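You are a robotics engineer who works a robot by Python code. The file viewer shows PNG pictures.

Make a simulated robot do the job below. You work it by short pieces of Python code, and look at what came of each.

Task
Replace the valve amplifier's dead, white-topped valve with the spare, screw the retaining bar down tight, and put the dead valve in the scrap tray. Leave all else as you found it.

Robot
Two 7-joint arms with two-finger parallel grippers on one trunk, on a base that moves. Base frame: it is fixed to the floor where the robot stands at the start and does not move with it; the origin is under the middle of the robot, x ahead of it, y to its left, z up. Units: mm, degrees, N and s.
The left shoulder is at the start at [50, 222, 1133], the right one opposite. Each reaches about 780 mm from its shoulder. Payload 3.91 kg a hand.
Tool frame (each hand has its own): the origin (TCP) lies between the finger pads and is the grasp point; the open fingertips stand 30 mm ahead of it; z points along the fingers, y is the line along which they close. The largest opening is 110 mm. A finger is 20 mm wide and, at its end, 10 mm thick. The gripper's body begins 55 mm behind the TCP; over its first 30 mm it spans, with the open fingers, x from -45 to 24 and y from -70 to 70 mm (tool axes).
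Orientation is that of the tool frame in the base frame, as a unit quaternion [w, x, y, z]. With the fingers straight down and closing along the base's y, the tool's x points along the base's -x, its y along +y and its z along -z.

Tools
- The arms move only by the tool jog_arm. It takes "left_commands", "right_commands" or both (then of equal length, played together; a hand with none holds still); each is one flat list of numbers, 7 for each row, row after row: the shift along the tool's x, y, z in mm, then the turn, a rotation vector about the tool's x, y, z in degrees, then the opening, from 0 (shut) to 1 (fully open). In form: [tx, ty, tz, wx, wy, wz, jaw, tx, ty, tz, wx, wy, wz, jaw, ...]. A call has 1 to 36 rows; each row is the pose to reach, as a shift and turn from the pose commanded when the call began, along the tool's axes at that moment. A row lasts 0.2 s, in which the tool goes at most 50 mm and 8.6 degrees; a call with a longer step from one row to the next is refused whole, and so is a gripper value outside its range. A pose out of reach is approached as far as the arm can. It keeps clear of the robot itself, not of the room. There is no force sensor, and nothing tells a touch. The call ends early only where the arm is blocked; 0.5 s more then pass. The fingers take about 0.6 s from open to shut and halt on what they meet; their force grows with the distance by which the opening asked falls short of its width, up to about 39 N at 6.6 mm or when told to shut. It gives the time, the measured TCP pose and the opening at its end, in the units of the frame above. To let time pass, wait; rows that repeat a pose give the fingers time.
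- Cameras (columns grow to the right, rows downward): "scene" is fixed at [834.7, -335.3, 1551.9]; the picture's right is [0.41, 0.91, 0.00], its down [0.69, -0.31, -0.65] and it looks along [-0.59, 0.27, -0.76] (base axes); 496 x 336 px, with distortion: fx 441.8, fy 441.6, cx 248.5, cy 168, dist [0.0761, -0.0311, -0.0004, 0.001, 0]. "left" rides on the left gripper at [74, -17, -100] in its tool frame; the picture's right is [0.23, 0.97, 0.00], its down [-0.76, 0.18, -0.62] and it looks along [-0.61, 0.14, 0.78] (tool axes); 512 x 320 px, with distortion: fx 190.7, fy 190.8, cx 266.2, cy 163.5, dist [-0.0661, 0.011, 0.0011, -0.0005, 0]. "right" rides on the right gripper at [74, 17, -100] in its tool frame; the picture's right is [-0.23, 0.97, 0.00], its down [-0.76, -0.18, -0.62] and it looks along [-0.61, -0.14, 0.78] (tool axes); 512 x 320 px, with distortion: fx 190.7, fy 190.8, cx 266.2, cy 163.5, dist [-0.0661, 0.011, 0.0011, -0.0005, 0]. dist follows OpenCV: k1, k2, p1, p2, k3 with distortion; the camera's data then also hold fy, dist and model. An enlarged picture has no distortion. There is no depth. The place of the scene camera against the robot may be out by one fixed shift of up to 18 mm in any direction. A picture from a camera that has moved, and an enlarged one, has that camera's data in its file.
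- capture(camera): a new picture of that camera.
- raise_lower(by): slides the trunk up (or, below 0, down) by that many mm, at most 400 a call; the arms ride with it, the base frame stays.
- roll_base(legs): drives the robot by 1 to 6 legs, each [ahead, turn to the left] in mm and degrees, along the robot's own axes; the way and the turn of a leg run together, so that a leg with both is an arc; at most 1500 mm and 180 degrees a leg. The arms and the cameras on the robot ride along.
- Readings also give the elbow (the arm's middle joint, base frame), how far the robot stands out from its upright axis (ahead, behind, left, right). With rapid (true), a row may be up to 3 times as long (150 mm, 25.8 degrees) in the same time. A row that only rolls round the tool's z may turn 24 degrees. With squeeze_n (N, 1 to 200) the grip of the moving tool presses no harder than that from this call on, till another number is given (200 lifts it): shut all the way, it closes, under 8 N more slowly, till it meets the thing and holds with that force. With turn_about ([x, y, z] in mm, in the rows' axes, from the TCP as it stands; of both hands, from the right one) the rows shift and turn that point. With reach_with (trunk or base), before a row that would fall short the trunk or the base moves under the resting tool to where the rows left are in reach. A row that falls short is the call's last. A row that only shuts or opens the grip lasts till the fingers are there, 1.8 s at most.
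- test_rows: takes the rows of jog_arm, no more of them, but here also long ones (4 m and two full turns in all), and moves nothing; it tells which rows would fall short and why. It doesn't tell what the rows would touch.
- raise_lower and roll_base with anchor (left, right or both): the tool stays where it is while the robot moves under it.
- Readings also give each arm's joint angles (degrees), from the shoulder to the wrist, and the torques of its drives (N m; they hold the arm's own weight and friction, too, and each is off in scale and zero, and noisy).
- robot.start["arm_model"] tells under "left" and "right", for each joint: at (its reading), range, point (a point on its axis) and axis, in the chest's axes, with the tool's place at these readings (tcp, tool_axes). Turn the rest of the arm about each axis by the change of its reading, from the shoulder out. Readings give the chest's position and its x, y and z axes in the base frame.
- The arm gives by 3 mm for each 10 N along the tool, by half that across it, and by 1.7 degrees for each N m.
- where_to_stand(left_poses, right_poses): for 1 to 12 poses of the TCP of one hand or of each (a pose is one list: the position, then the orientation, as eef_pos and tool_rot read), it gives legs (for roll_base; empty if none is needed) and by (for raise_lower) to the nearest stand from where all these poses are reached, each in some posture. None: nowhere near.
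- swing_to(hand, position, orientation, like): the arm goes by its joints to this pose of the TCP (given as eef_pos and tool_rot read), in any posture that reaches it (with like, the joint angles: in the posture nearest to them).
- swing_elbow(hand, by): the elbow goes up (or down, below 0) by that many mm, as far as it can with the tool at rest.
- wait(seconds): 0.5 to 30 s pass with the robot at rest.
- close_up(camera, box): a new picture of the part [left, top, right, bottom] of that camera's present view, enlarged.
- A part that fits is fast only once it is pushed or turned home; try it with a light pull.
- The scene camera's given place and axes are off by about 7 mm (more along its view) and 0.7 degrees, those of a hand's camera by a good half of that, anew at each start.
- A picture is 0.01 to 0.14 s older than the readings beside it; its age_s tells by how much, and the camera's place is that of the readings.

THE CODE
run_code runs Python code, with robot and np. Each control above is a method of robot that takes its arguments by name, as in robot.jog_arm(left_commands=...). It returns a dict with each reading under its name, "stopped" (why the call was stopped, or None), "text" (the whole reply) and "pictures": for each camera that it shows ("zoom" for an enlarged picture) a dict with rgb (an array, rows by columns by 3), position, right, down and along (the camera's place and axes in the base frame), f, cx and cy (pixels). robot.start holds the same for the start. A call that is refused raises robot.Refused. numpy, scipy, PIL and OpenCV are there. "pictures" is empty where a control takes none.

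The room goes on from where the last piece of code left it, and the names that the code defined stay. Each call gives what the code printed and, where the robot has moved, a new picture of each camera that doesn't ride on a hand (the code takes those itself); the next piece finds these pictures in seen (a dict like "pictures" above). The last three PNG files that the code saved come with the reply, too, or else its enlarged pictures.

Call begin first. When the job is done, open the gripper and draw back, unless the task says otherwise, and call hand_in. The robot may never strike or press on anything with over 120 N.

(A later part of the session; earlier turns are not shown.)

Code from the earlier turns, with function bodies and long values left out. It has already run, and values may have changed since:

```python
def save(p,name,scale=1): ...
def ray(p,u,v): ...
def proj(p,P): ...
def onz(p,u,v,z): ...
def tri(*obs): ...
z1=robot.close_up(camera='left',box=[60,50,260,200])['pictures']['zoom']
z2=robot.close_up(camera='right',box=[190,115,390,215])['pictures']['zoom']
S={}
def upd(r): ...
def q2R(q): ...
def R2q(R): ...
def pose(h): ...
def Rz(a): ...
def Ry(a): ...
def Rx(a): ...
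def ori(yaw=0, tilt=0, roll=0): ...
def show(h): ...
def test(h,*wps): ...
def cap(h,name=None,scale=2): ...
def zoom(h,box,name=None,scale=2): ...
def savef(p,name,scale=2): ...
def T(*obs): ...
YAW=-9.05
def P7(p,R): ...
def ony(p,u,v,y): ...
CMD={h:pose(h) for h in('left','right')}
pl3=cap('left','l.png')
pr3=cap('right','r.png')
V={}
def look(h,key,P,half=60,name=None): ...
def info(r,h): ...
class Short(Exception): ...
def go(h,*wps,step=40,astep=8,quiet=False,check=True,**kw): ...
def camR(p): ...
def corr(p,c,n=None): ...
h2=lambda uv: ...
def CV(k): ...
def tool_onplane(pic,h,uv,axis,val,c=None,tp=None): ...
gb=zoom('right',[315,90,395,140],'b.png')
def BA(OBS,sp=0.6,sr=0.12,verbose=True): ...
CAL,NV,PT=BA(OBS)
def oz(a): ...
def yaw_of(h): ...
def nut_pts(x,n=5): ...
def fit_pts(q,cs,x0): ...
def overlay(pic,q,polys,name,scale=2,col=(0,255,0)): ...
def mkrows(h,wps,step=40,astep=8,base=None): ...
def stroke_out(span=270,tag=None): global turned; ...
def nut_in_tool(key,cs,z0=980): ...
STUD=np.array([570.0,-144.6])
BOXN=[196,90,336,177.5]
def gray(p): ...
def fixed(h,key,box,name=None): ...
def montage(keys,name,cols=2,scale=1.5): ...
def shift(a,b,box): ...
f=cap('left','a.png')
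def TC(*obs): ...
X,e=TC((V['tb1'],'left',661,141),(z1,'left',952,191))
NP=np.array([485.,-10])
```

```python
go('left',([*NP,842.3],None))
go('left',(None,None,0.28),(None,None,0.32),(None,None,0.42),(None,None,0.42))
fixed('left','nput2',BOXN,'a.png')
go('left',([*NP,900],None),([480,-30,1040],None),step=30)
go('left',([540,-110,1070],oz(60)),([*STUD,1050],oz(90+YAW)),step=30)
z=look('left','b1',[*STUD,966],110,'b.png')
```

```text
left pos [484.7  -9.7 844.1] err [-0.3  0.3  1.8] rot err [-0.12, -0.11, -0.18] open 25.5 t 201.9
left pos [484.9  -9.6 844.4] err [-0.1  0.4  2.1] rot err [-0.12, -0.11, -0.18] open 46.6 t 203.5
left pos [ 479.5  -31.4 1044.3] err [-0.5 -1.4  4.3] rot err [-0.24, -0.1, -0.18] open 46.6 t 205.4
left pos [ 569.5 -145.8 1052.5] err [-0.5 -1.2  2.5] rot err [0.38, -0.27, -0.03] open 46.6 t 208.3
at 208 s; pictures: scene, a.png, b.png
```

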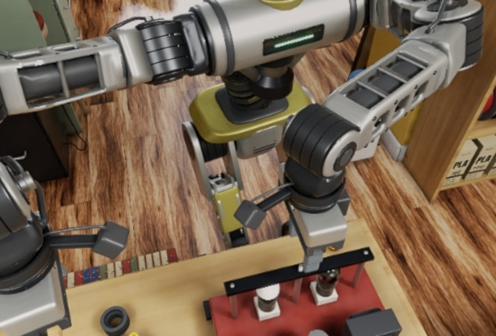

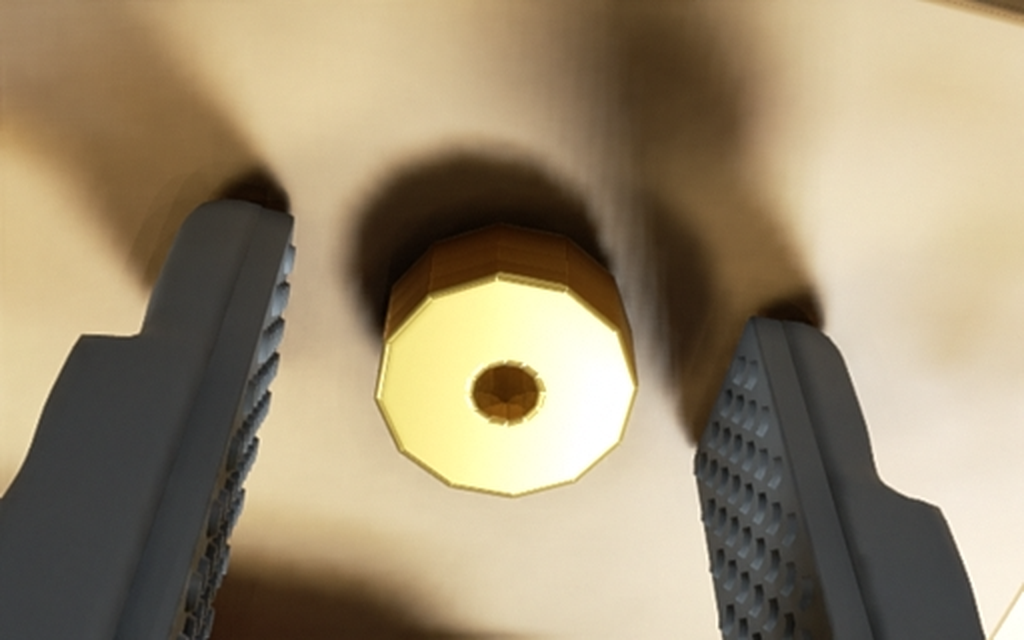

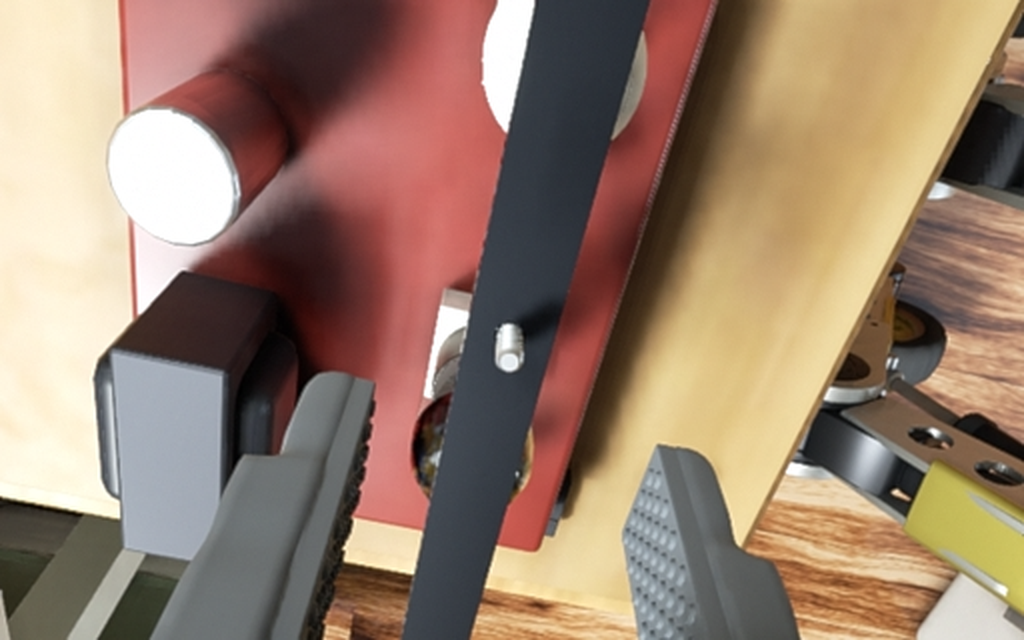

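```python
def resync(h,d=None):
    p,R=CMD[h]; CMD[h]=(pose(h)[0] if d is None else p+np.array(d),R)
resync('left',[0,-0.5,2.7])
YAW=-9.09; BAR_A=90+YAW
go('left',([*STUD,1010],oz(BAR_A)),step=20)
go('left',([*STUD,985],None),step=10)
go('left',([*STUD,972],None),step=7); print(S['left_joint torques'])
BOXB=[146,40,386,190]
z=fixed('left','b2',BOXN,'a.png'); fixed('left','b2w',BOXB,'b.png')
```

```text
left pos [ 571.2 -143.8 1009.5] err [ 1.2  0.8 -0.5] rot err [0.21, -0.42, -0.15] open 46.6 t 209.2
left pos [ 570.5 -144.7  983.8] err [ 0.5 -0.1 -1.2] rot err [0.21, -0.42, -0.15] open 46.6 t 210.3
left pos [ 570.1 -144.8  971.3] err [ 0.1 -0.2 -0.7] rot err [0.14, -0.34, -0.15] open 46.6 t 210.9
[12.66, 0.94, 4.03, -1.66, -0.14, -0.22, 0.06]
at 211 s; pictures: scene, a.png, b.png
```

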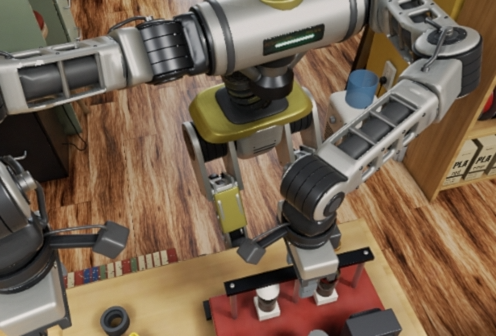

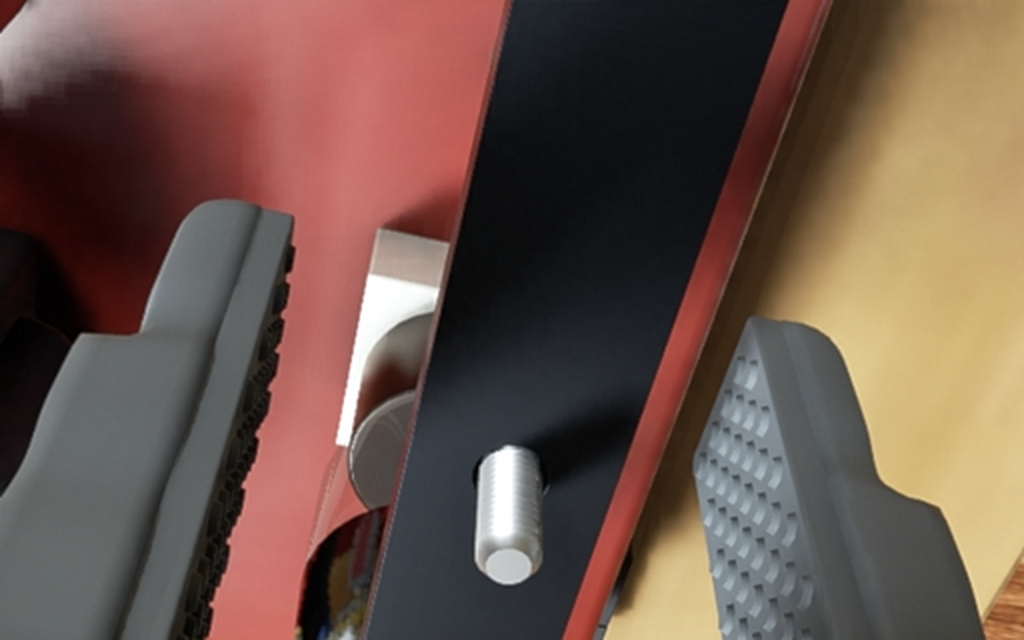

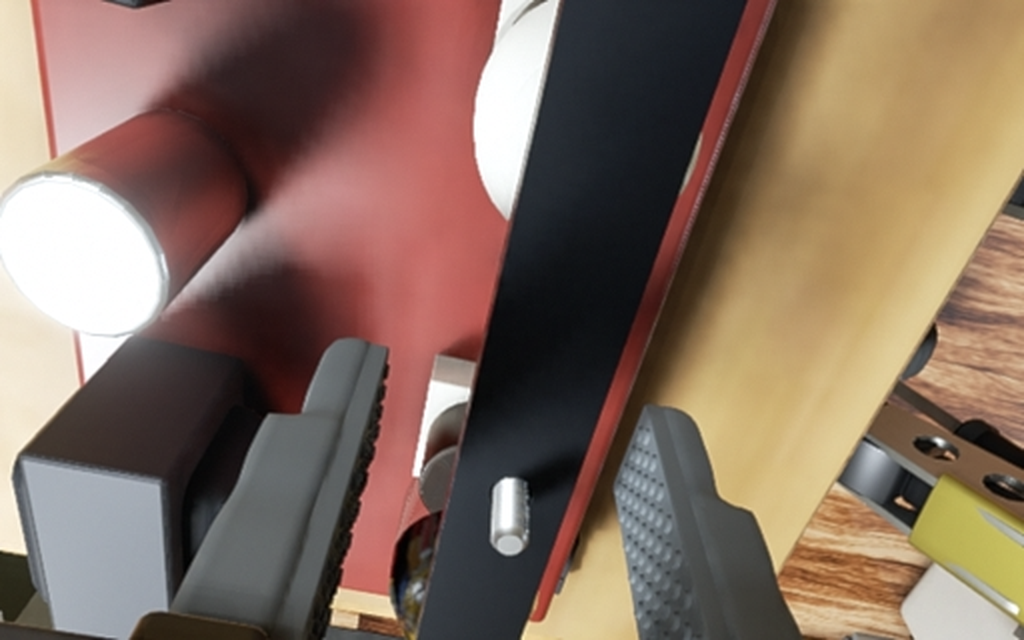

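```python
go('left',(None,None,0.0),(None,None,0.0),(None,None,0.0),squeeze_n=30); print(S['left_joint torques'])
BAR_POSE=pose('left'); BAR_CMD=CMD['left']
fixed('left','br972',BOXN); fixed('left','brw972',[66,0,466,250]); ks=['br972']
for zz in (974,977,981,985,989):
    go('left',([*STUD,zz],None),step=2); print(S['left_joint torques'])
    fixed('left','br%d'%zz,BOXN); fixed('left','brw%d'%zz,[66,0,466,250]); ks.append('br%d'%zz)
    if zz-pose('left')[0][2]>3: break
montage(ks,'a.png',3,1)
save(V['brw%d'%zz],'b.png',2)
```

```text
left pos [ 570.  -144.7  971.4] err [ 0.  -0.1 -0.6] rot err [0.14, -0.34, -0.15] open 19.7 t 212.5
[12.59, 0.47, 3.64, -1.92, -0.13, -0.19, 0.02]
left pos [ 570.3 -145.4  971.2] err [ 0.3 -0.8 -2.8] rot err [0.14, -0.34, -0.15] open 19.7 t 213.2
[13.53, 1.05, 4.08, -2.37, -0.19, -0.03, 0.03]
left pos [ 570.9 -145.9  974.9] err [ 0.9 -1.3 -2.1] rot err [0.14, -0.34, -0.15] open 19.7 t 214.1
[13.24, 0.57, 4.29, -2.41, -0.11, -0.1, 0.01]
left pos [ 570.3 -144.4  980.1] err [ 0.3  0.2 -0.9] rot err [0.22, -0.26, -0.24] open 19.7 t 214.8
[13.48, 1.85, 3.76, -2.57, -0.31, 0.28, -0.03]
left pos [ 569.6 -144.6  982.7] err [-0.4  0.  -2.3] rot err [0.22, -0.26, -0.24] open 19.7 t 215.6
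[13.59, 2.31, 3.69, -2.7, -0.34, 0.24, -0.03]
left pos [ 569.4 -144.   987.6] err [-0.6  0.6 -1.4] rot err [0.14, -0.34, -0.15] open 19.7 t 216.3
[13.02, 1.38, 4.03, -2.45, -0.13, 0.04, 0.01]
at 216 s; pictures: scene, a.png, b.png
```

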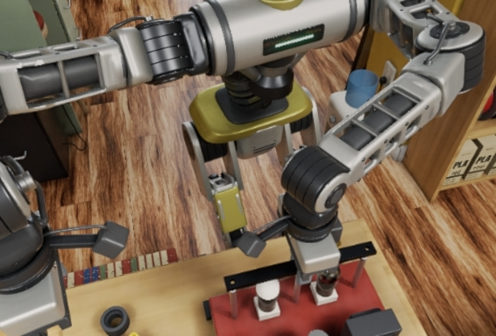

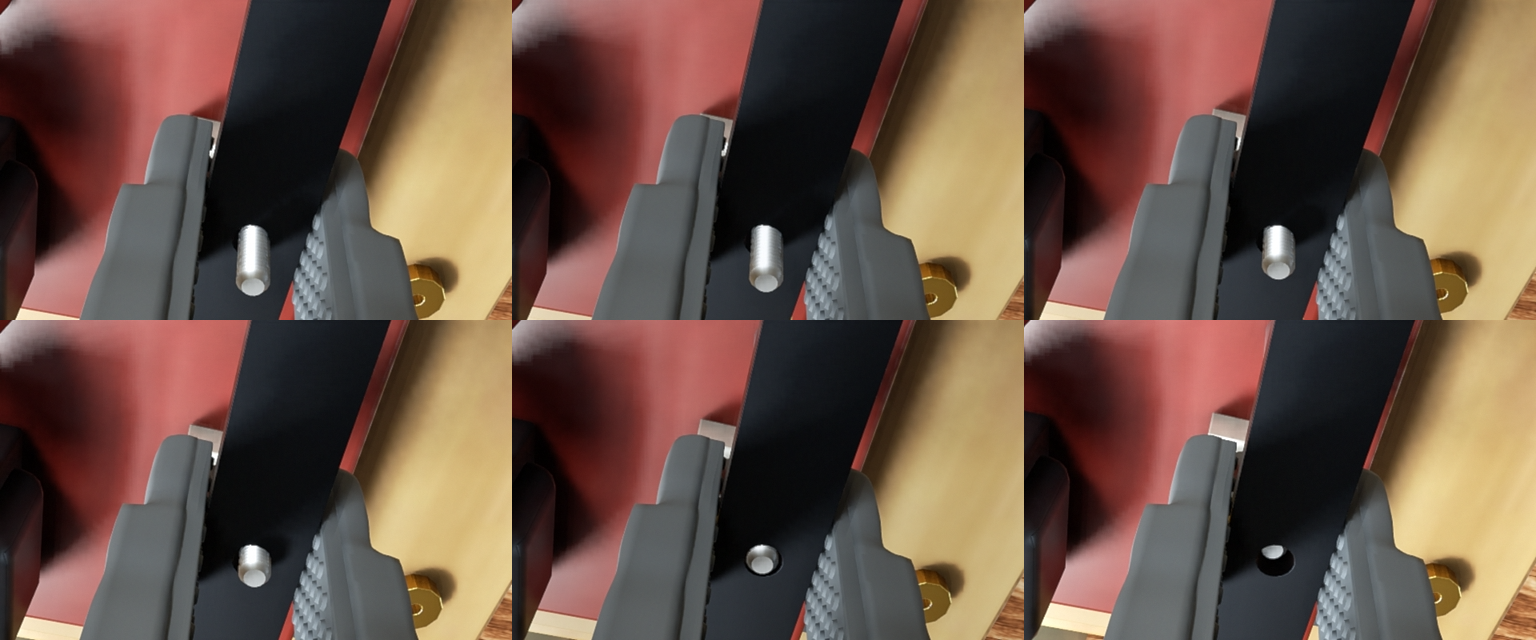

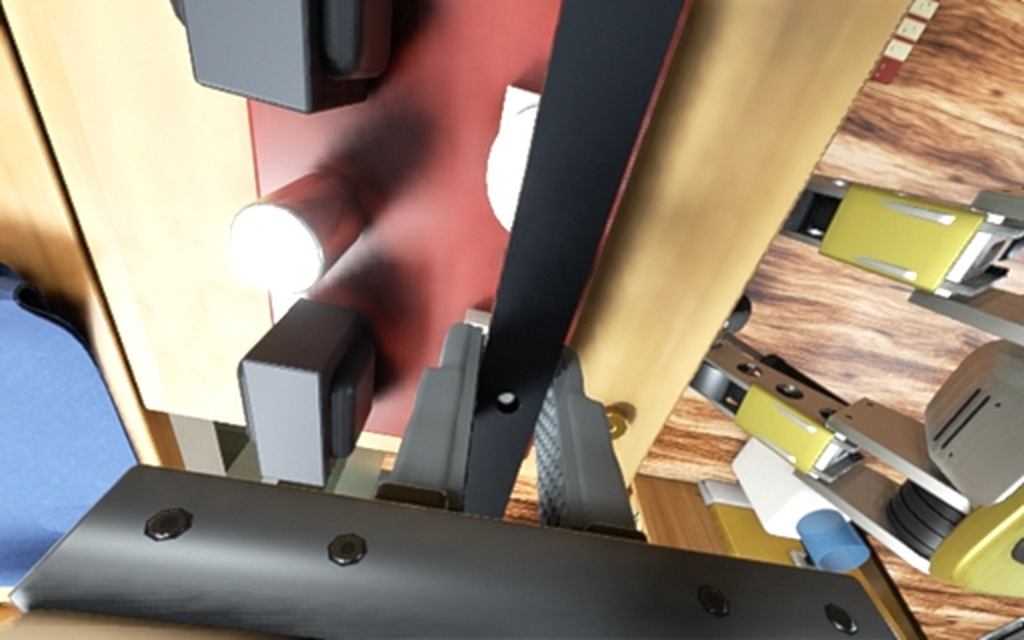

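```python
for zz in (995,1005,1040):
    go('left',([*STUD,zz],None),step=4 if zz<1010 else 12)
    fixed('left','br%d'%zz,BOXN); fixed('left','brw%d'%zz,[66,0,466,250])
go('left',([*STUD,1070],None),([530,200,1070],None),step=25)
print(S['left_opening'])
U=np.array([np.cos(np.radians(YAW)),np.sin(np.radians(YAW))]); W=np.array([-U[1],U[0]])   # amp axes: U to the back, W to the left
V1=STUD-50*W; V2=STUD+50*W; print(V1,V2)
r=go('right',([540,-330,1080],oz(-45)),([530,-200,1060],oz(YAW))); info(r,'right')
z=look('right','v1a',[*V1,920],70,'a.png')
```

```text
left pos [ 570.2 -145.1  992.4] err [ 0.2 -0.5 -2.6] rot err [0.14, -0.34, -0.15] open 19.7 t 217.2
left pos [ 571.4 -144.4 1003.1] err [ 1.4  0.2 -1.9] rot err [0.14, -0.34, -0.15] open 19.7 t 218.3
left pos [ 569.8 -144.3 1038.6] err [-0.2  0.3 -1.4] rot err [0.14, -0.34, -0.15] open 19.7 t 219.4
left pos [ 528.9  200.9 1068.1] err [-1.1  0.9 -1.9] rot err [0.14, -0.34, -0.24] open 19.7 t 223.1
19.7
[ 562.1 -194. ] [577.9 -95.2]
right pos [ 529.5 -202.2 1060.8] err [-0.5 -2.2  0.8] rot err [-0.23, 0.02, 0.14] open 109.9 t 225.9
['right_joint angles: [122.0, 50.8, -105.5, 112.5, -68.2, 91.8, -111.7]', 'right_elbow: [363.8, -442.4, 1233.8]', "right joints allow a turn about the tool's z of: [300.0, -60.0]", 'trunk travel left (down, up): [-374.0, 108.0]']
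at 226 s; pictures: scene, a.png
```

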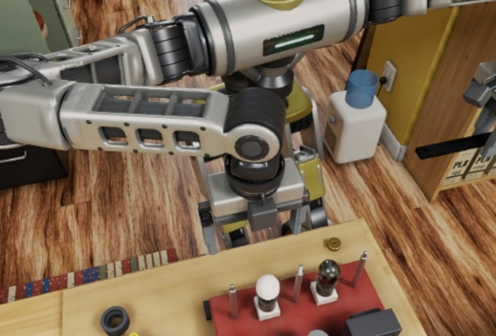

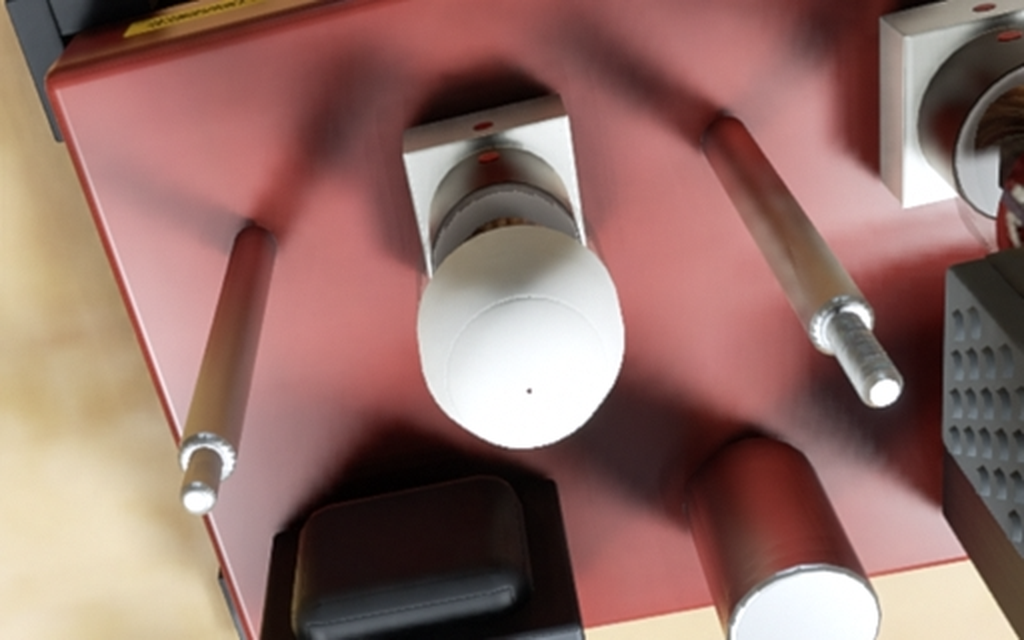

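```python
def axis_rz(q,uv,axis):
    o,d=ray(q,*h2(uv)); dd=d[:2]; t=((axis-o[:2])@dd)/(dd@dd); P=o+t*d
    return np.round(np.linalg.norm(P[:2]-axis),1), np.round(P[2],1)
q=corr(V['v1a'],CAL['right'])
print('apex',axis_rz(q,(529,391),V1),'stud',axis_rz(q,(882,390),STUD))
qf=CV('rf')
for uv in [(361,250),(436,235),(363,275),(443,268),(359,320),(464,320),(362,365),(472,370),(367,400),(470,410),(380,425)]: print(uv,axis_rz(qf,uv,V1))
for n,a,b in [('sd1',(388,196),(484,126)),('vd1',(394,230),(489,158))]:
    print(n,tri((qf,*h2(a)),(q,*h2(b))))
# finger outer side
for uv in [(668,275),(715,345),(860,350)]: print('finger',tool_onplane(gb,'right',uv,0,10,tp=gb['tool']))
r=go('right',([*V1,1040],oz(YAW-90),0.55)); info(r,'right')
z=look('right','v1b',[*V1,930],60,'a.png')
```

```text
apex (np.float64(0.3), np.float64(955.3)) stud (np.float64(0.1), np.float64(978.3))
(361, 250) (np.float64(14.3), np.float64(874.4))
(436, 235) (np.float64(13.4), np.float64(872.8))
(363, 275) (np.float64(14.6), np.float64(886.5))
(443, 268) (np.float64(13.9), np.float64(889.0))
(359, 320) (np.float64(17.5), np.float64(906.9))
(464, 320) (np.float64(17.9), np.float64(913.8))
(362, 365) (np.float64(18.0), np.float64(926.0))
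(472, 370) (np.float64(17.5), np.float64(934.5))
(367, 400) (np.float64(17.5), np.float64(940.0))
(470, 410) (np.float64(14.7), np.float64(949.2))
(380, 425) (np.float64(14.2), np.float64(949.8))
sd1 (array([ 544.2, -191.2,  869.2]), array([0.1, 0.1]))
vd1 (array([ 546.6, -191.5,  882.9]), array([0.2, 0.2]))
finger [10.  65.8 11.4]
finger [10.  64.8  3.6]
finger [10.  69.8  0.6]
right pos [ 563.6 -195.4 1041.7] err [ 1.5 -1.4  1.7] rot err [0.07, -0.09, 0.08] open 61.1 t 228.7
['right_joint angles: [124.8, 44.9, -115.7, 105.9, -66.8, 83.9, -26.5]', 'right_elbow: [377.1, -419.2, 1252.8]', "right joints allow a turn about the tool's z of: [210.0, -150.0]", 'trunk travel left (down, up): [-374.0, 108.0]']
at 229 s; pictures: scene, a.png
```

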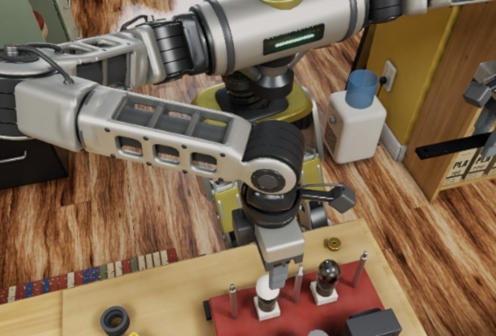

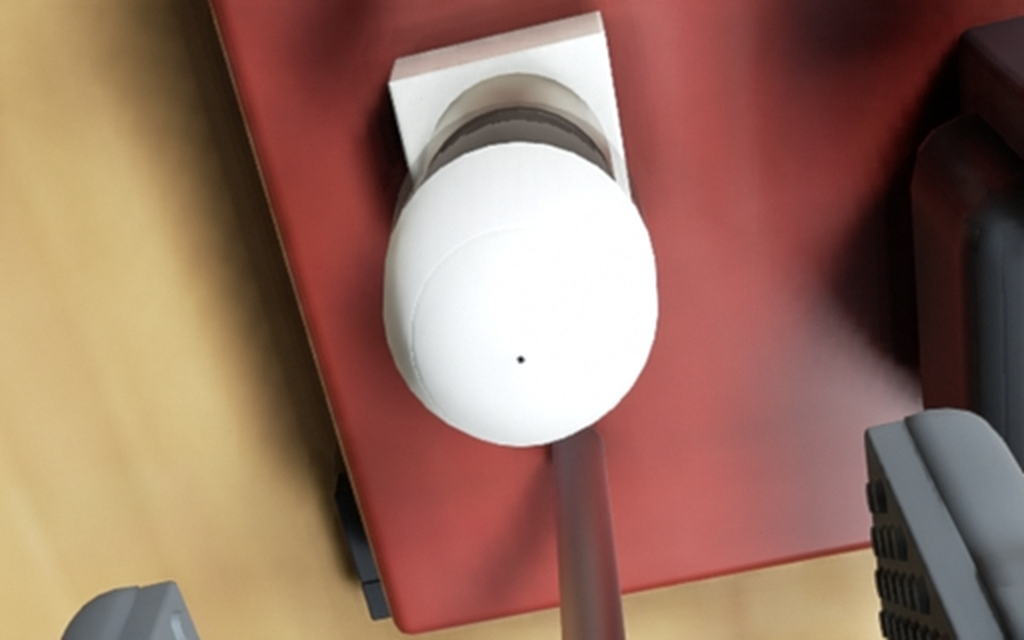

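```python
qb=corr(V['v1b'],CAL['right'])
print(tri((q,*h2((529,391))),(qb,*h2((520,359)))), axis_rz(qb,(520,359),V1))
print('R',axis_rz(qb,(384,295),V1),axis_rz(qb,(659,290),V1))
resync('right',[0.5,-1.8,1.0])
go('right',([*V1,995],None),step=20)
z=fixed('right','v1c',[176,70,356,182.5],'a.png')
qc=corr(z,CAL['right']); print(proj(qc,[*V1,955.3])*2+.5)
```

```text
(array([ 562.1, -193.9,  954.8]), array([0.4, 0.4])) (np.float64(0.3), np.float64(954.0))
R (np.float64(17.7), np.float64(944.3)) (np.float64(17.6), np.float64(942.7))
right pos [ 561.8 -194.7  995.6] err [-0.3 -0.7  0.6] rot err [0.01, 0.16, -0.15] open 61.1 t 229.7
[[516.3 316.6]]
at 230 s; pictures: scene, a.png
```

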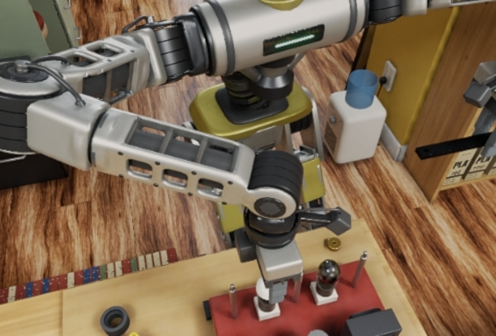

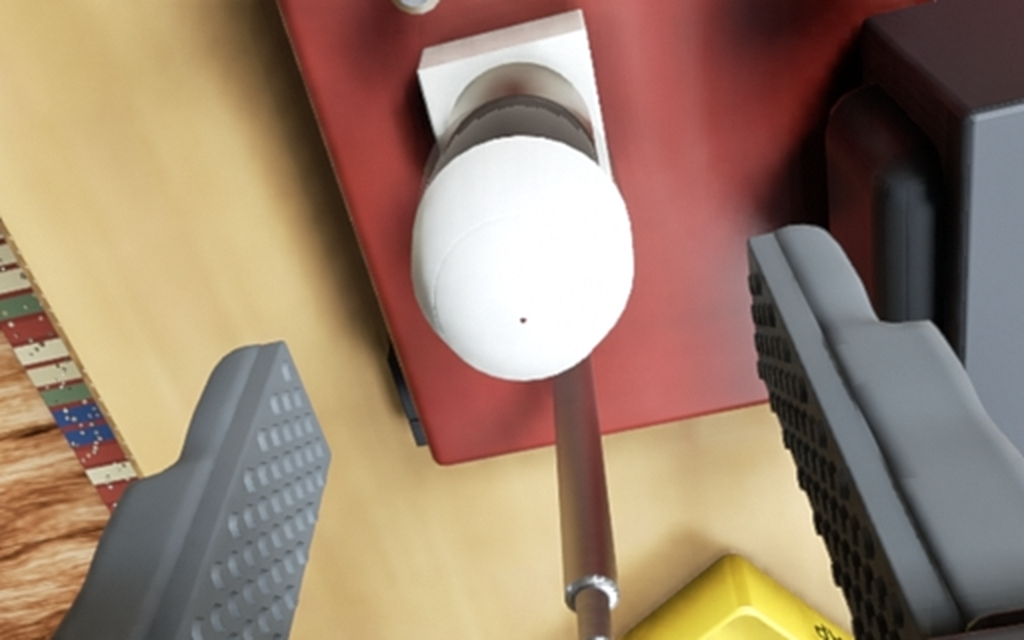

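```python
print(tool_onplane(z,'right',(523,320),2,995.6-955))
go('right',([*(V1+0.6*U),932],None),step=16); print(S['right_joint torques'])
BOXV=[176,60,356,172.5]; BOXV2=[166,80,366,205]
z=fixed('right','v1d',[146,70,386,220],'a.png')
```

```text
[-0.1  1.1 40.6]
right pos [ 561.4 -192.9  933.6] err [-1.3  1.2  1.6] rot err [-0.09, -0.07, 0.17] open 61.1 t 230.9
[11.48, -1.06, 5.19, -1.25, -0.03, -0.08, -0.01]
at 231 s; pictures: scene, a.png
```

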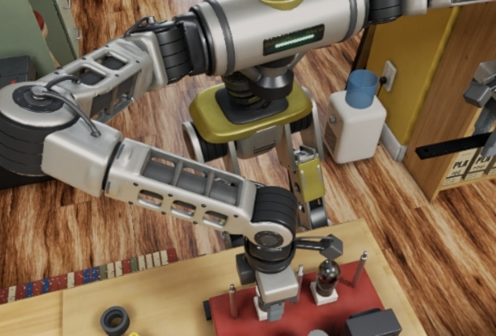

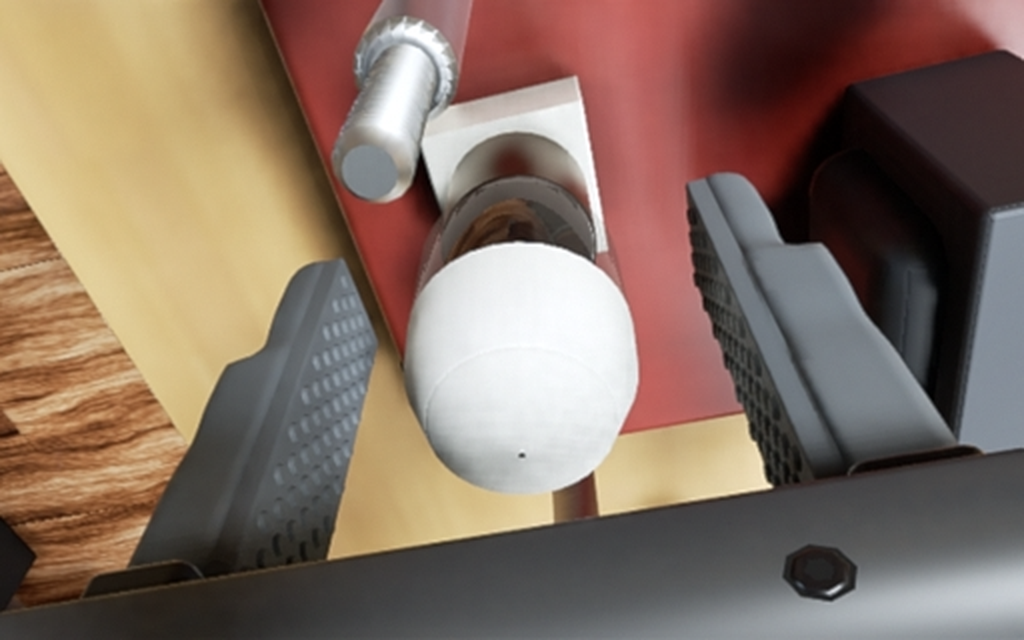

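```python
t=tool_onplane(z,'right',(521,454),2,933-955); print(t, tool_onplane(z,'right',(521,454),0,0))
p,R=CMD['right']; pg=p+R@np.array([0,t[1]*0.8,0])
go('right',(pg,None),quiet=True)
go('right',(None,None,0.38),(None,None,0.0),(None,None,0.0),(None,None,0.0),squeeze_n=20); print(S['right_joint torques'])
BOXV=[146,70,386,220]
fixed('right','vp0',BOXV); ks=['vp0']; VG=pose('right')
for dz in (2,4,6,8,10):
    go('right',(pg+[0,0,dz],None),step=2); print(S['right_joint torques'])
    fixed('right','vp%d'%dz,BOXV); ks.append('vp%d'%dz)
montage(ks,'a.png',3,1)
```

```text
[  0.3   0.1 -22. ] [  0.    0.1 -21.7]
right pos [ 561.4 -192.9  933.4] err [-1.4  1.2  1.4] rot err [0.16, -0.01, -0.08] open 33.9 t 233.2
[11.92, -1.6, 5.2, -1.57, 0.04, -0.02, -0.06]
right pos [ 561.4 -192.9  933.4] err [-1.4  1.2 -0.6] rot err [0.16, -0.01, -0.08] open 33.9 t 233.6
[14.13, -0.8, 6.31, -1.57, 0.08, 0.3, -0.05]
right pos [ 561.5 -193.   933.4] err [-1.3  1.1 -2.6] rot err [0.17, 0.15, -0.08] open 33.9 t 234.0
[16.18, -0.64, 7.6, -2.03, 0.1, 0.48, -0.1]
right pos [ 563.2 -193.3  933.5] err [ 0.4  0.8 -4.5] rot err [0.25, 0.06, -0.08] open 33.9 t 234.6
[16.72, -0.95, 7.94, -2.82, -0.04, 0.26, -0.09]
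right pos [ 562.1 -194.6  940.6] err [-0.7 -0.5  0.6] rot err [0.17, 0.15, -0.08] open 33.9 t 235.3
[14.15, -1.63, 6.34, -2.31, -0.19, -0.1, -0.06]
right pos [ 562.5 -194.9  940.2] err [-0.3 -0.8 -1.8] rot err [0.24, -0.1, 0.01] open 33.9 t 235.7
[13.86, -0.63, 5.95, -1.93, -0.23, 0.38, -0.04]
at 236 s; pictures: scene, a.png
```

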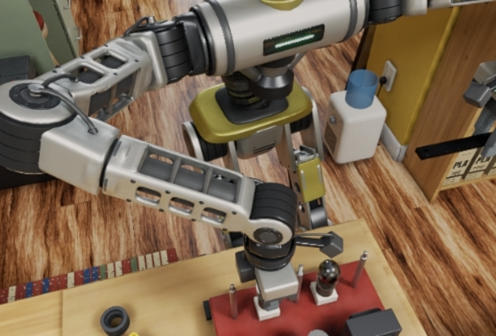

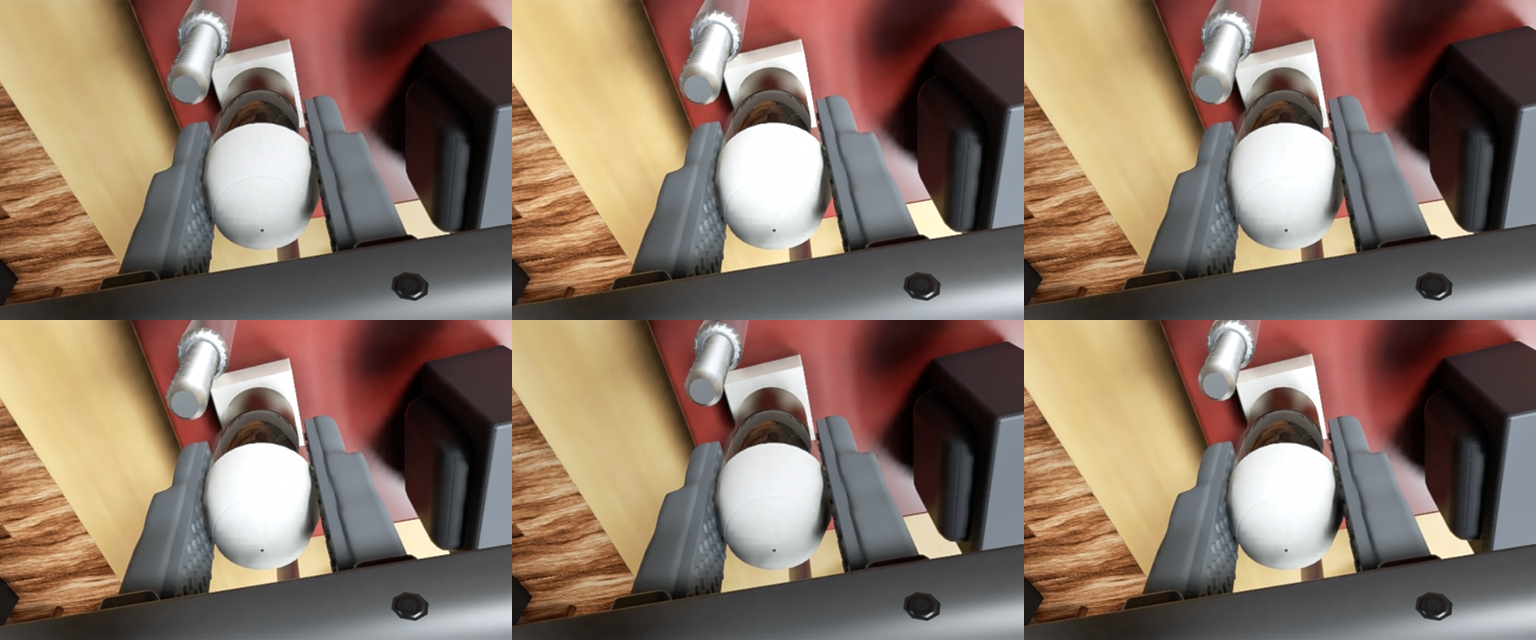

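```python
ks=[]
for dz in (13,16,20,26,40):
    go('right',(pg+[0,0,dz],None),step=3 if dz<30 else 7); print(S['right_joint torques'])
    fixed('right','vp%d'%dz,BOXV); ks.append('vp%d'%dz)
    if pg[2]+dz-pose('right')[0][2]>6: break
montage(ks,'a.png',3,1)
zoom('scene',[225,255,325,330],'b.png')
```

```text
right pos [ 562.4 -194.2  944.8] err [-0.4 -0.1 -0.2] rot err [0.09, 0.07, -0.15] open 33.9 t 236.8
[12.35, -1.85, 5.31, -1.37, 0.01, -0.05, -0.03]
right pos [ 562.6 -194.6  948.2] err [-0.2 -0.5  0.2] rot err [0.07, -0.09, 0.01] open 33.9 t 237.3
[12.32, -1.2, 5.46, -1.92, 0.1, 0.09, -0.08]
right pos [ 561.9 -194.6  951.7] err [-0.9 -0.5 -0.3] rot err [0.07, -0.09, 0.01] open 33.9 t 238.0
[12.31, -1.39, 5.45, -2.01, 0.11, 0.1, -0.08]
right pos [ 562.1 -194.3  957.7] err [-0.7 -0.2 -0.3] rot err [0.09, 0.07, 0.01] open 33.9 t 238.7
[12.18, -1.47, 5.44, -2.05, 0.09, 0.11, -0.08]
right pos [ 562.6 -194.   973.9] err [-0.2  0.1  1.9] rot err [0.09, 0.07, 0.01] open 33.9 t 239.5
[12.39, -1.31, 5.48, -2.08, 0.1, 0.08, -0.1]
at 239 s; pictures: scene, a.png, b.png
```

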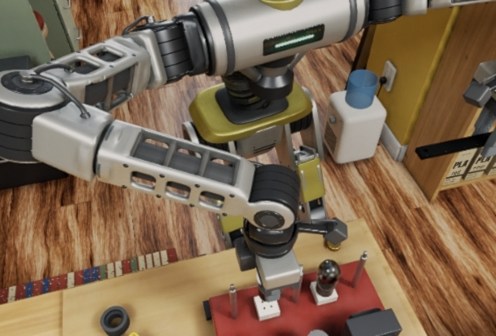

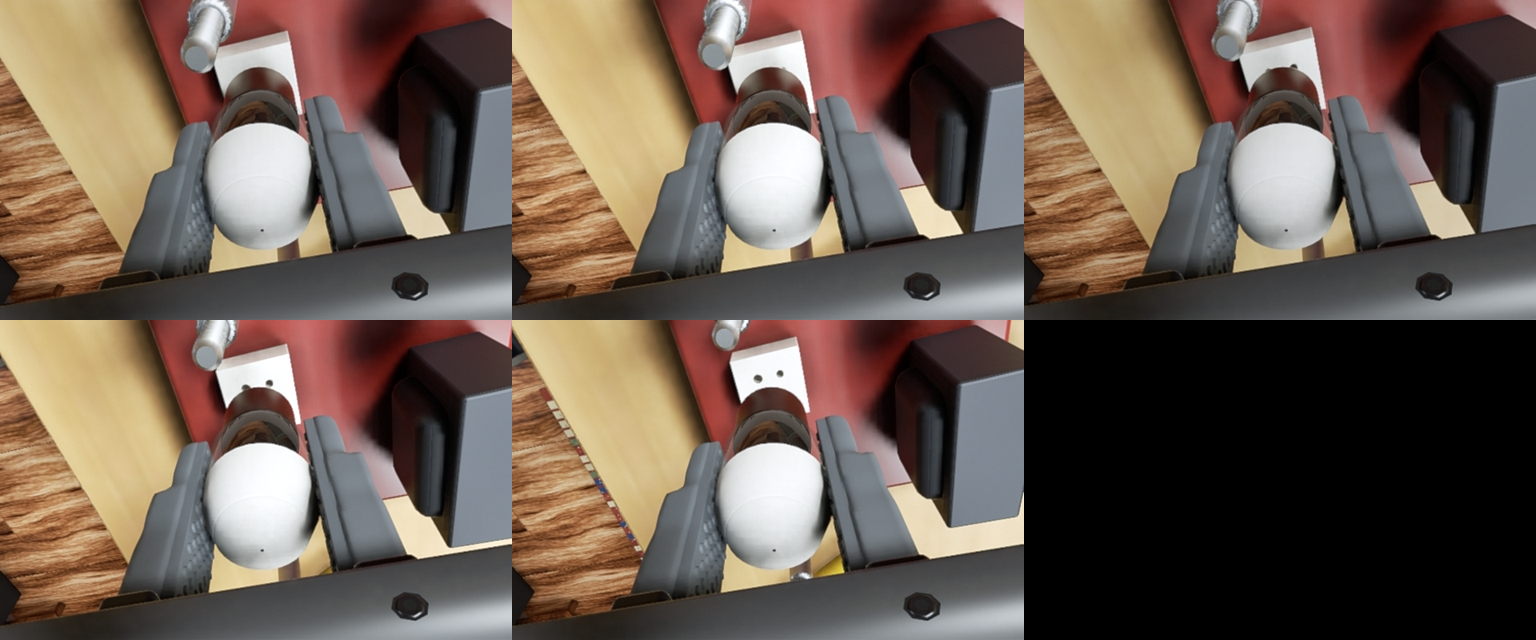

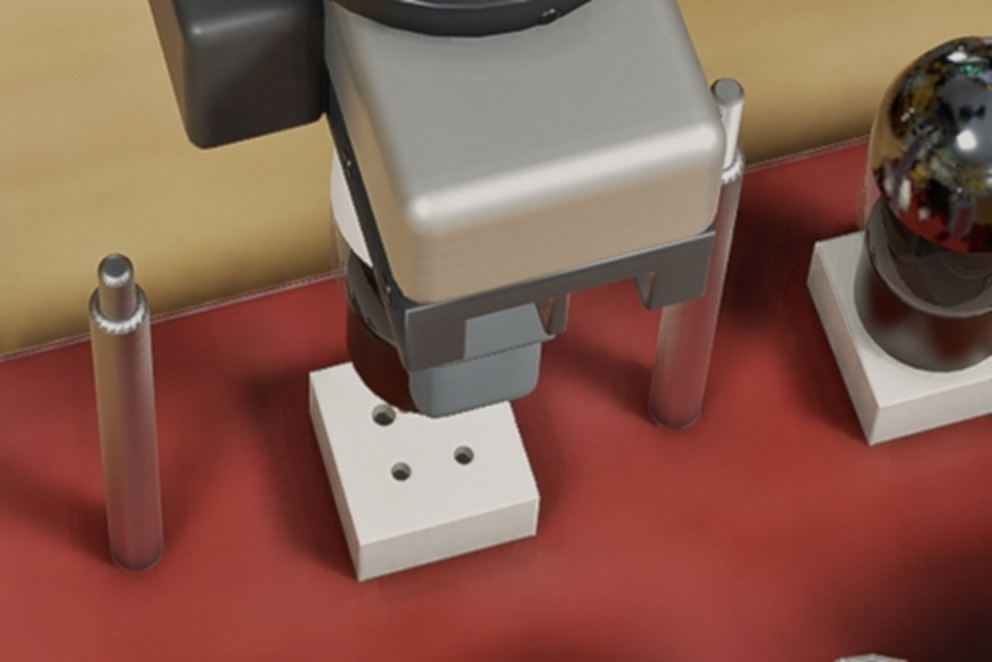

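```python
go('right',([*V1,1020],None),step=20)
look('right','so1',[*V1,874],30,'a.png')
go('right',([*V1,1085],None),step=20)
r=go('right',([560,-330,1085],oz(-70)),([540,-440,1060],oz(-20)),step=30); info(r,'right')
look('right','tr1',[575,-450,820],90,'b.png')
r=go('right',([560,-380,1040],oz(-60)),step=30)
look('right','tr2',[575,-450,820],90,'c.png')
```

```text
right pos [ 561.9 -196.4 1020.1] err [-0.2 -2.4  0.1] rot err [0.09, 0.07, 0.01] open 33.9 t 240.4
right pos [ 560.2 -193.3 1085.6] err [-1.9  0.7  0.6] rot err [0.09, 0.07, 0.01] open 33.9 t 241.8
right pos [ 538.6 -441.6 1061.5] err [-1.4 -1.6  1.5] rot err [0.15, 0.21, -0.15] open 33.9 t 244.5
['right_joint angles: [127.4, 76.3, -112.2, 94.3, -80.3, 103.8, -142.2]', 'right_elbow: [264.5, -505.6, 1179.9]', "right joints allow a turn about the tool's z of: [310.0, -30.0]", 'trunk travel left (down, up): [-374.0, 108.0]']
right pos [ 557.8 -379.8 1039.3] err [-2.2  0.2 -0.7] rot err [-0.1, 0.06, -0.0] open 33.9 t 245.9
at 246 s; pictures: scene, a.png, b.png, c.png
```

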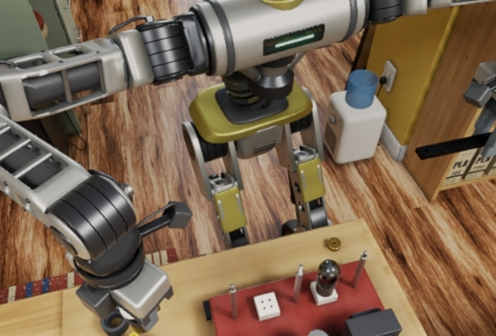

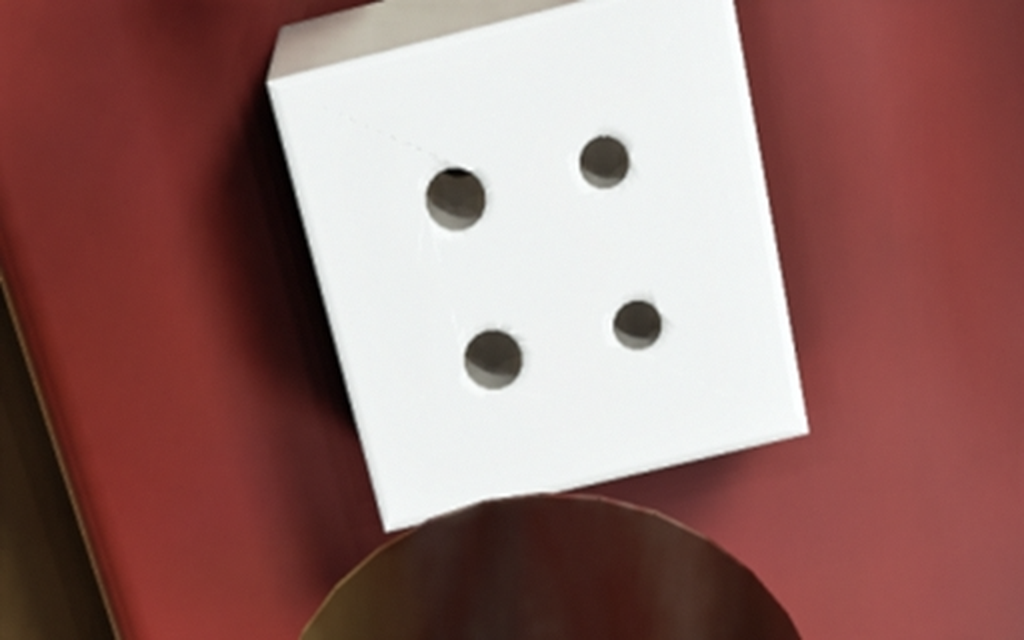

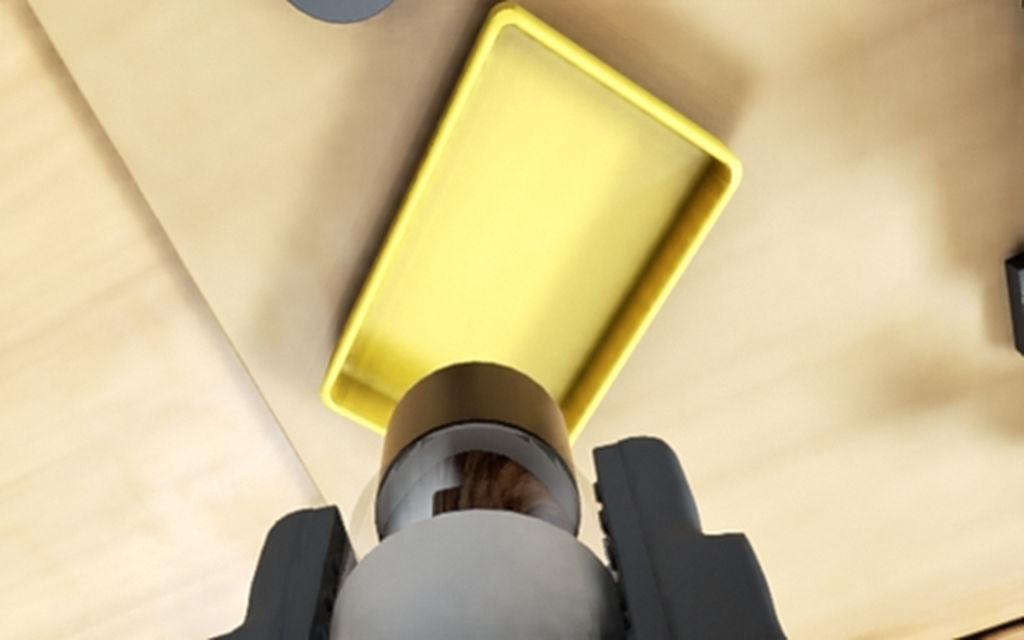

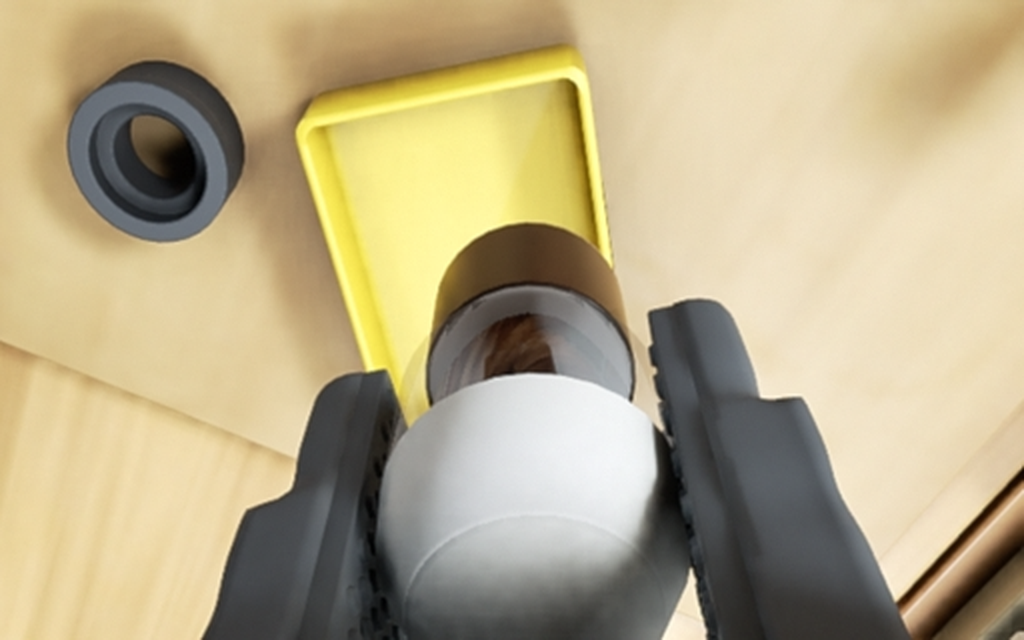

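```python
R_='right'
print('A',TC((V['tr1'],R_,503,8),(V['tr2'],R_,300,126),(z2,R_,245,315)))
print('B',TC((V['tr1'],R_,740,166),(V['tr2'],R_,584,68),(z2,R_,345,395)))
print('D',TC((V['tr1'],R_,322,400),(z2,R_,105,419),(pr3,R_,399,240)))
print('C',TC((z2,R_,203,488),(pr3,R_,446,280),(pl3,'left',62,162)))
print('ring',TC((V['tr2'],R_,148,162),(z2,R_,176,255),(pr3,R_,431,136)))
q=corr(V['tr1'],CAL['right'])
for uv in [(503,8),(740,166),(322,400)]: print(onz(q,*h2(uv),838))
q=corr(V['so1'],CAL['right'])
H=np.array([onz(q,*h2(uv),874) for uv in [(456,199),(604,161),(637,325),(493,359)]]); print(H,H.mean(0))
print([np.round(np.linalg.norm(H[i]-H[(i+1)%4]),2) for i in range(4)],np.linalg.norm(onz(q,*h2((426,199)),874)-onz(q,*h2((486,199)),874)),np.linalg.norm(onz(q,*h2((579,161)),874)-onz(q,*h2((629,161)),874)))
Cs=np.array([onz(q,*h2(uv),874) for uv in [(267,82),(385,532),(809,433)]]); print(Cs,np.linalg.norm(Cs[0]-Cs[1]),np.linalg.norm(Cs[1]-Cs[2]),np.degrees(np.arctan2(*(Cs[2]-Cs[1])[1::-1])))
```

```text
A (array([ 501.2, -406.6,  840.7]), array([1.4, 1.1, 0.7]))
B (array([ 569.8, -371. ,  838.4]), array([1.1, 0.8, 0.6]))
D (array([ 557.5, -511. ,  837.9]), array([1.7, 2. , 0.6]))
C (array([ 621.8, -474.2,  839.6]), array([2.2, 2.1, 1.5]))
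ring (array([ 460.7, -430.2,  835.6]), array([1.4, 1. , 2.2]))
[ 501. -408.  838.]
[ 569.1 -371.8  838. ]
[ 557.3 -512.7  838. ]
[[ 558.6 -187.8  874. ]
 [ 569.8 -189.5  874. ]
 [ 567.8 -201.4  874. ]
 [ 556.7 -199.6  874. ]] [ 563.2 -194.6  874. ]
[np.float64(11.27), np.float64(12.05), np.float64(11.26), np.float64(11.92)] 4.4598378188858705 3.6899850760253874
[[ 549.1 -175.2  874. ]
 [ 543.6 -208.7  874. ]
 [ 577.3 -214.1  874. ]] 33.96042724654066 34.069353381421024 -9.115682674496254
at 246 s; pictures: none, as the robot has not moved
```

```python
TRC=np.array([563.3,-442.]); TA=-61.7; TD=np.array([np.cos(np.radians(TA)),np.sin(np.radians(TA))])
r=go('right',([*TRC,1020],oz(-150)),([*TRC,1000],oz(TA-180))); info(r,'right')
def at(P,R,tz): return np.array(P,float)-R[:,2]*tz
Rg=ori(TA,60,180); Rp_=ori(TA,-30,180)
G=np.array([*TRC,873.]); PL=np.array([*(TRC+10*TD),832.5])
r=test('right',([*TRC,889],None),(at(G,Rg,17),Rg),(at(G+[0,0,70],Rg,17),Rg),(at(PL+[0,0,110],Rp_,17),Rp_),(at(PL,Rp_,17),Rp_))
go('right',([*TRC,930],None),step=25)
z=look('right','tr3',[*TRC,830],130,'a.png')
```

```text
right pos [ 561.8 -442.7  999.7] err [-1.5 -0.7 -0.3] rot err [0.2, -0.12, -0.15] open 33.9 t 251.1
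['right_joint angles: [125.3, 73.7, -123.0, 92.2, -80.5, 90.7, 77.7]', 'right_elbow: [279.6, -504.0, 1183.0]', "right joints allow a turn about the tool's z of: [90.0, -250.0]", 'trunk travel left (down, up): [-374.0, 108.0]']
every row is in reach
right pos [ 561.8 -442.8  929.6] err [-1.5 -0.8 -0.4] rot err [0.1, -0.06, 0.11] open 33.9 t 252.1
at 252 s; pictures: scene, a.png
```

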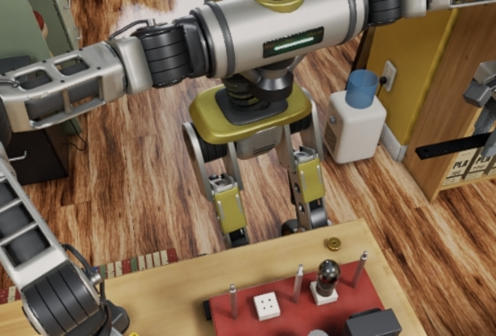

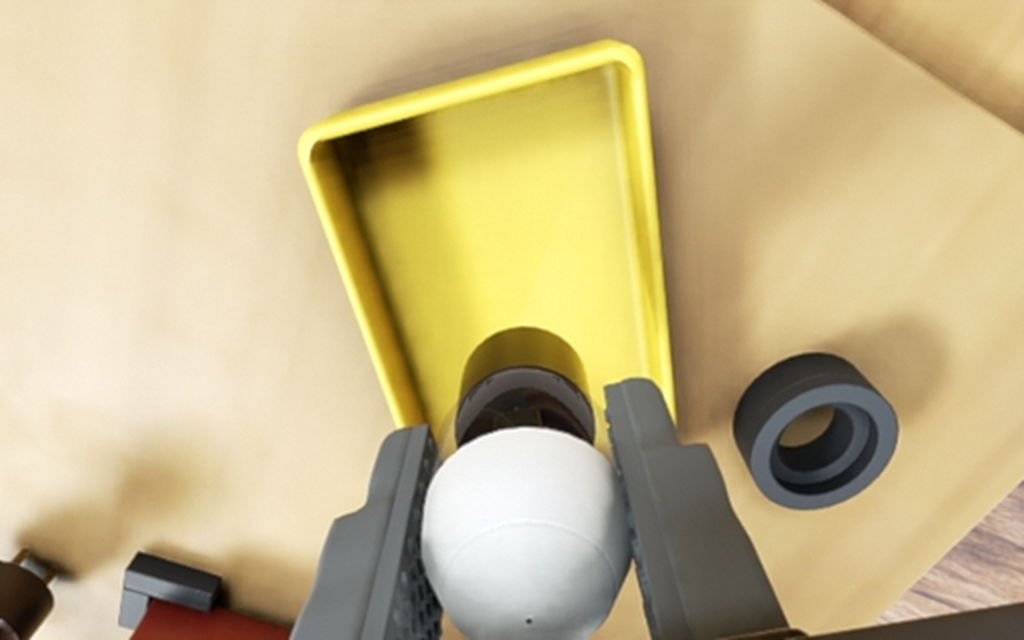

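```python
q=corr(z,CAL['right']); print(onz(q,*h2((297,134)),838),onz(q,*h2((642,36)),838))
resync('right',[-1.2,-0.6,0])
go('right',([*TRC,898],None),step=12); t0=np.array(S['right_joint torques']); print(t0)
for zz in np.arange(895,880,-1.5):
    go('right',([*TRC,zz],None),quiet=True); p=pose('right')[0]; print(zz,p,np.round(np.array(S['right_joint torques'])-t0,2).tolist())
    if p[2]-zz>1.8: break
fixed('right','tr4',BOXV,'a.png')
```

```text
[ 624.9 -473.5  838. ] [ 553.6 -511.6  838. ]
right pos [ 563.3 -440.8  897.8] err [ 0.   1.2 -0.2] rot err [0.06, 0.1, -0.05] open 33.9 t 253.0
[ 9.6 -3.1  5.6 -0.7 -0.1  0.  -0.1]
895.0 [ 563.2 -442.5  895.7] [-0.45, -1.06, 0.01, -0.18, 0.04, -0.03, 0.03]
893.5 [ 563.9 -440.6  894.7] [-0.34, -0.9, -0.04, -0.27, 0.04, -0.05, 0.05]
892.0 [ 563.1 -441.5  890.9] [-0.24, -0.8, -0.05, -0.19, 0.03, -0.04, 0.03]
890.5 [ 563.4 -442.7  890.6] [-0.33, 0.08, 0.03, -0.26, 0.05, -0.05, -0.02]
889.0 [ 562.3 -440.9  890.3] [-0.42, -0.2, 0.12, -0.14, 0.05, 0.04, -0.03]
887.5 [ 563.6 -441.8  888.6] [-1.44, -0.75, -0.46, -0.26, 0.0, -0.2, 0.03]
886.0 [ 563.7 -441.8  888.6] [-2.26, -0.67, -0.93, -0.11, 0.04, -0.33, 0.06]
at 256 s; pictures: scene, a.png
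```

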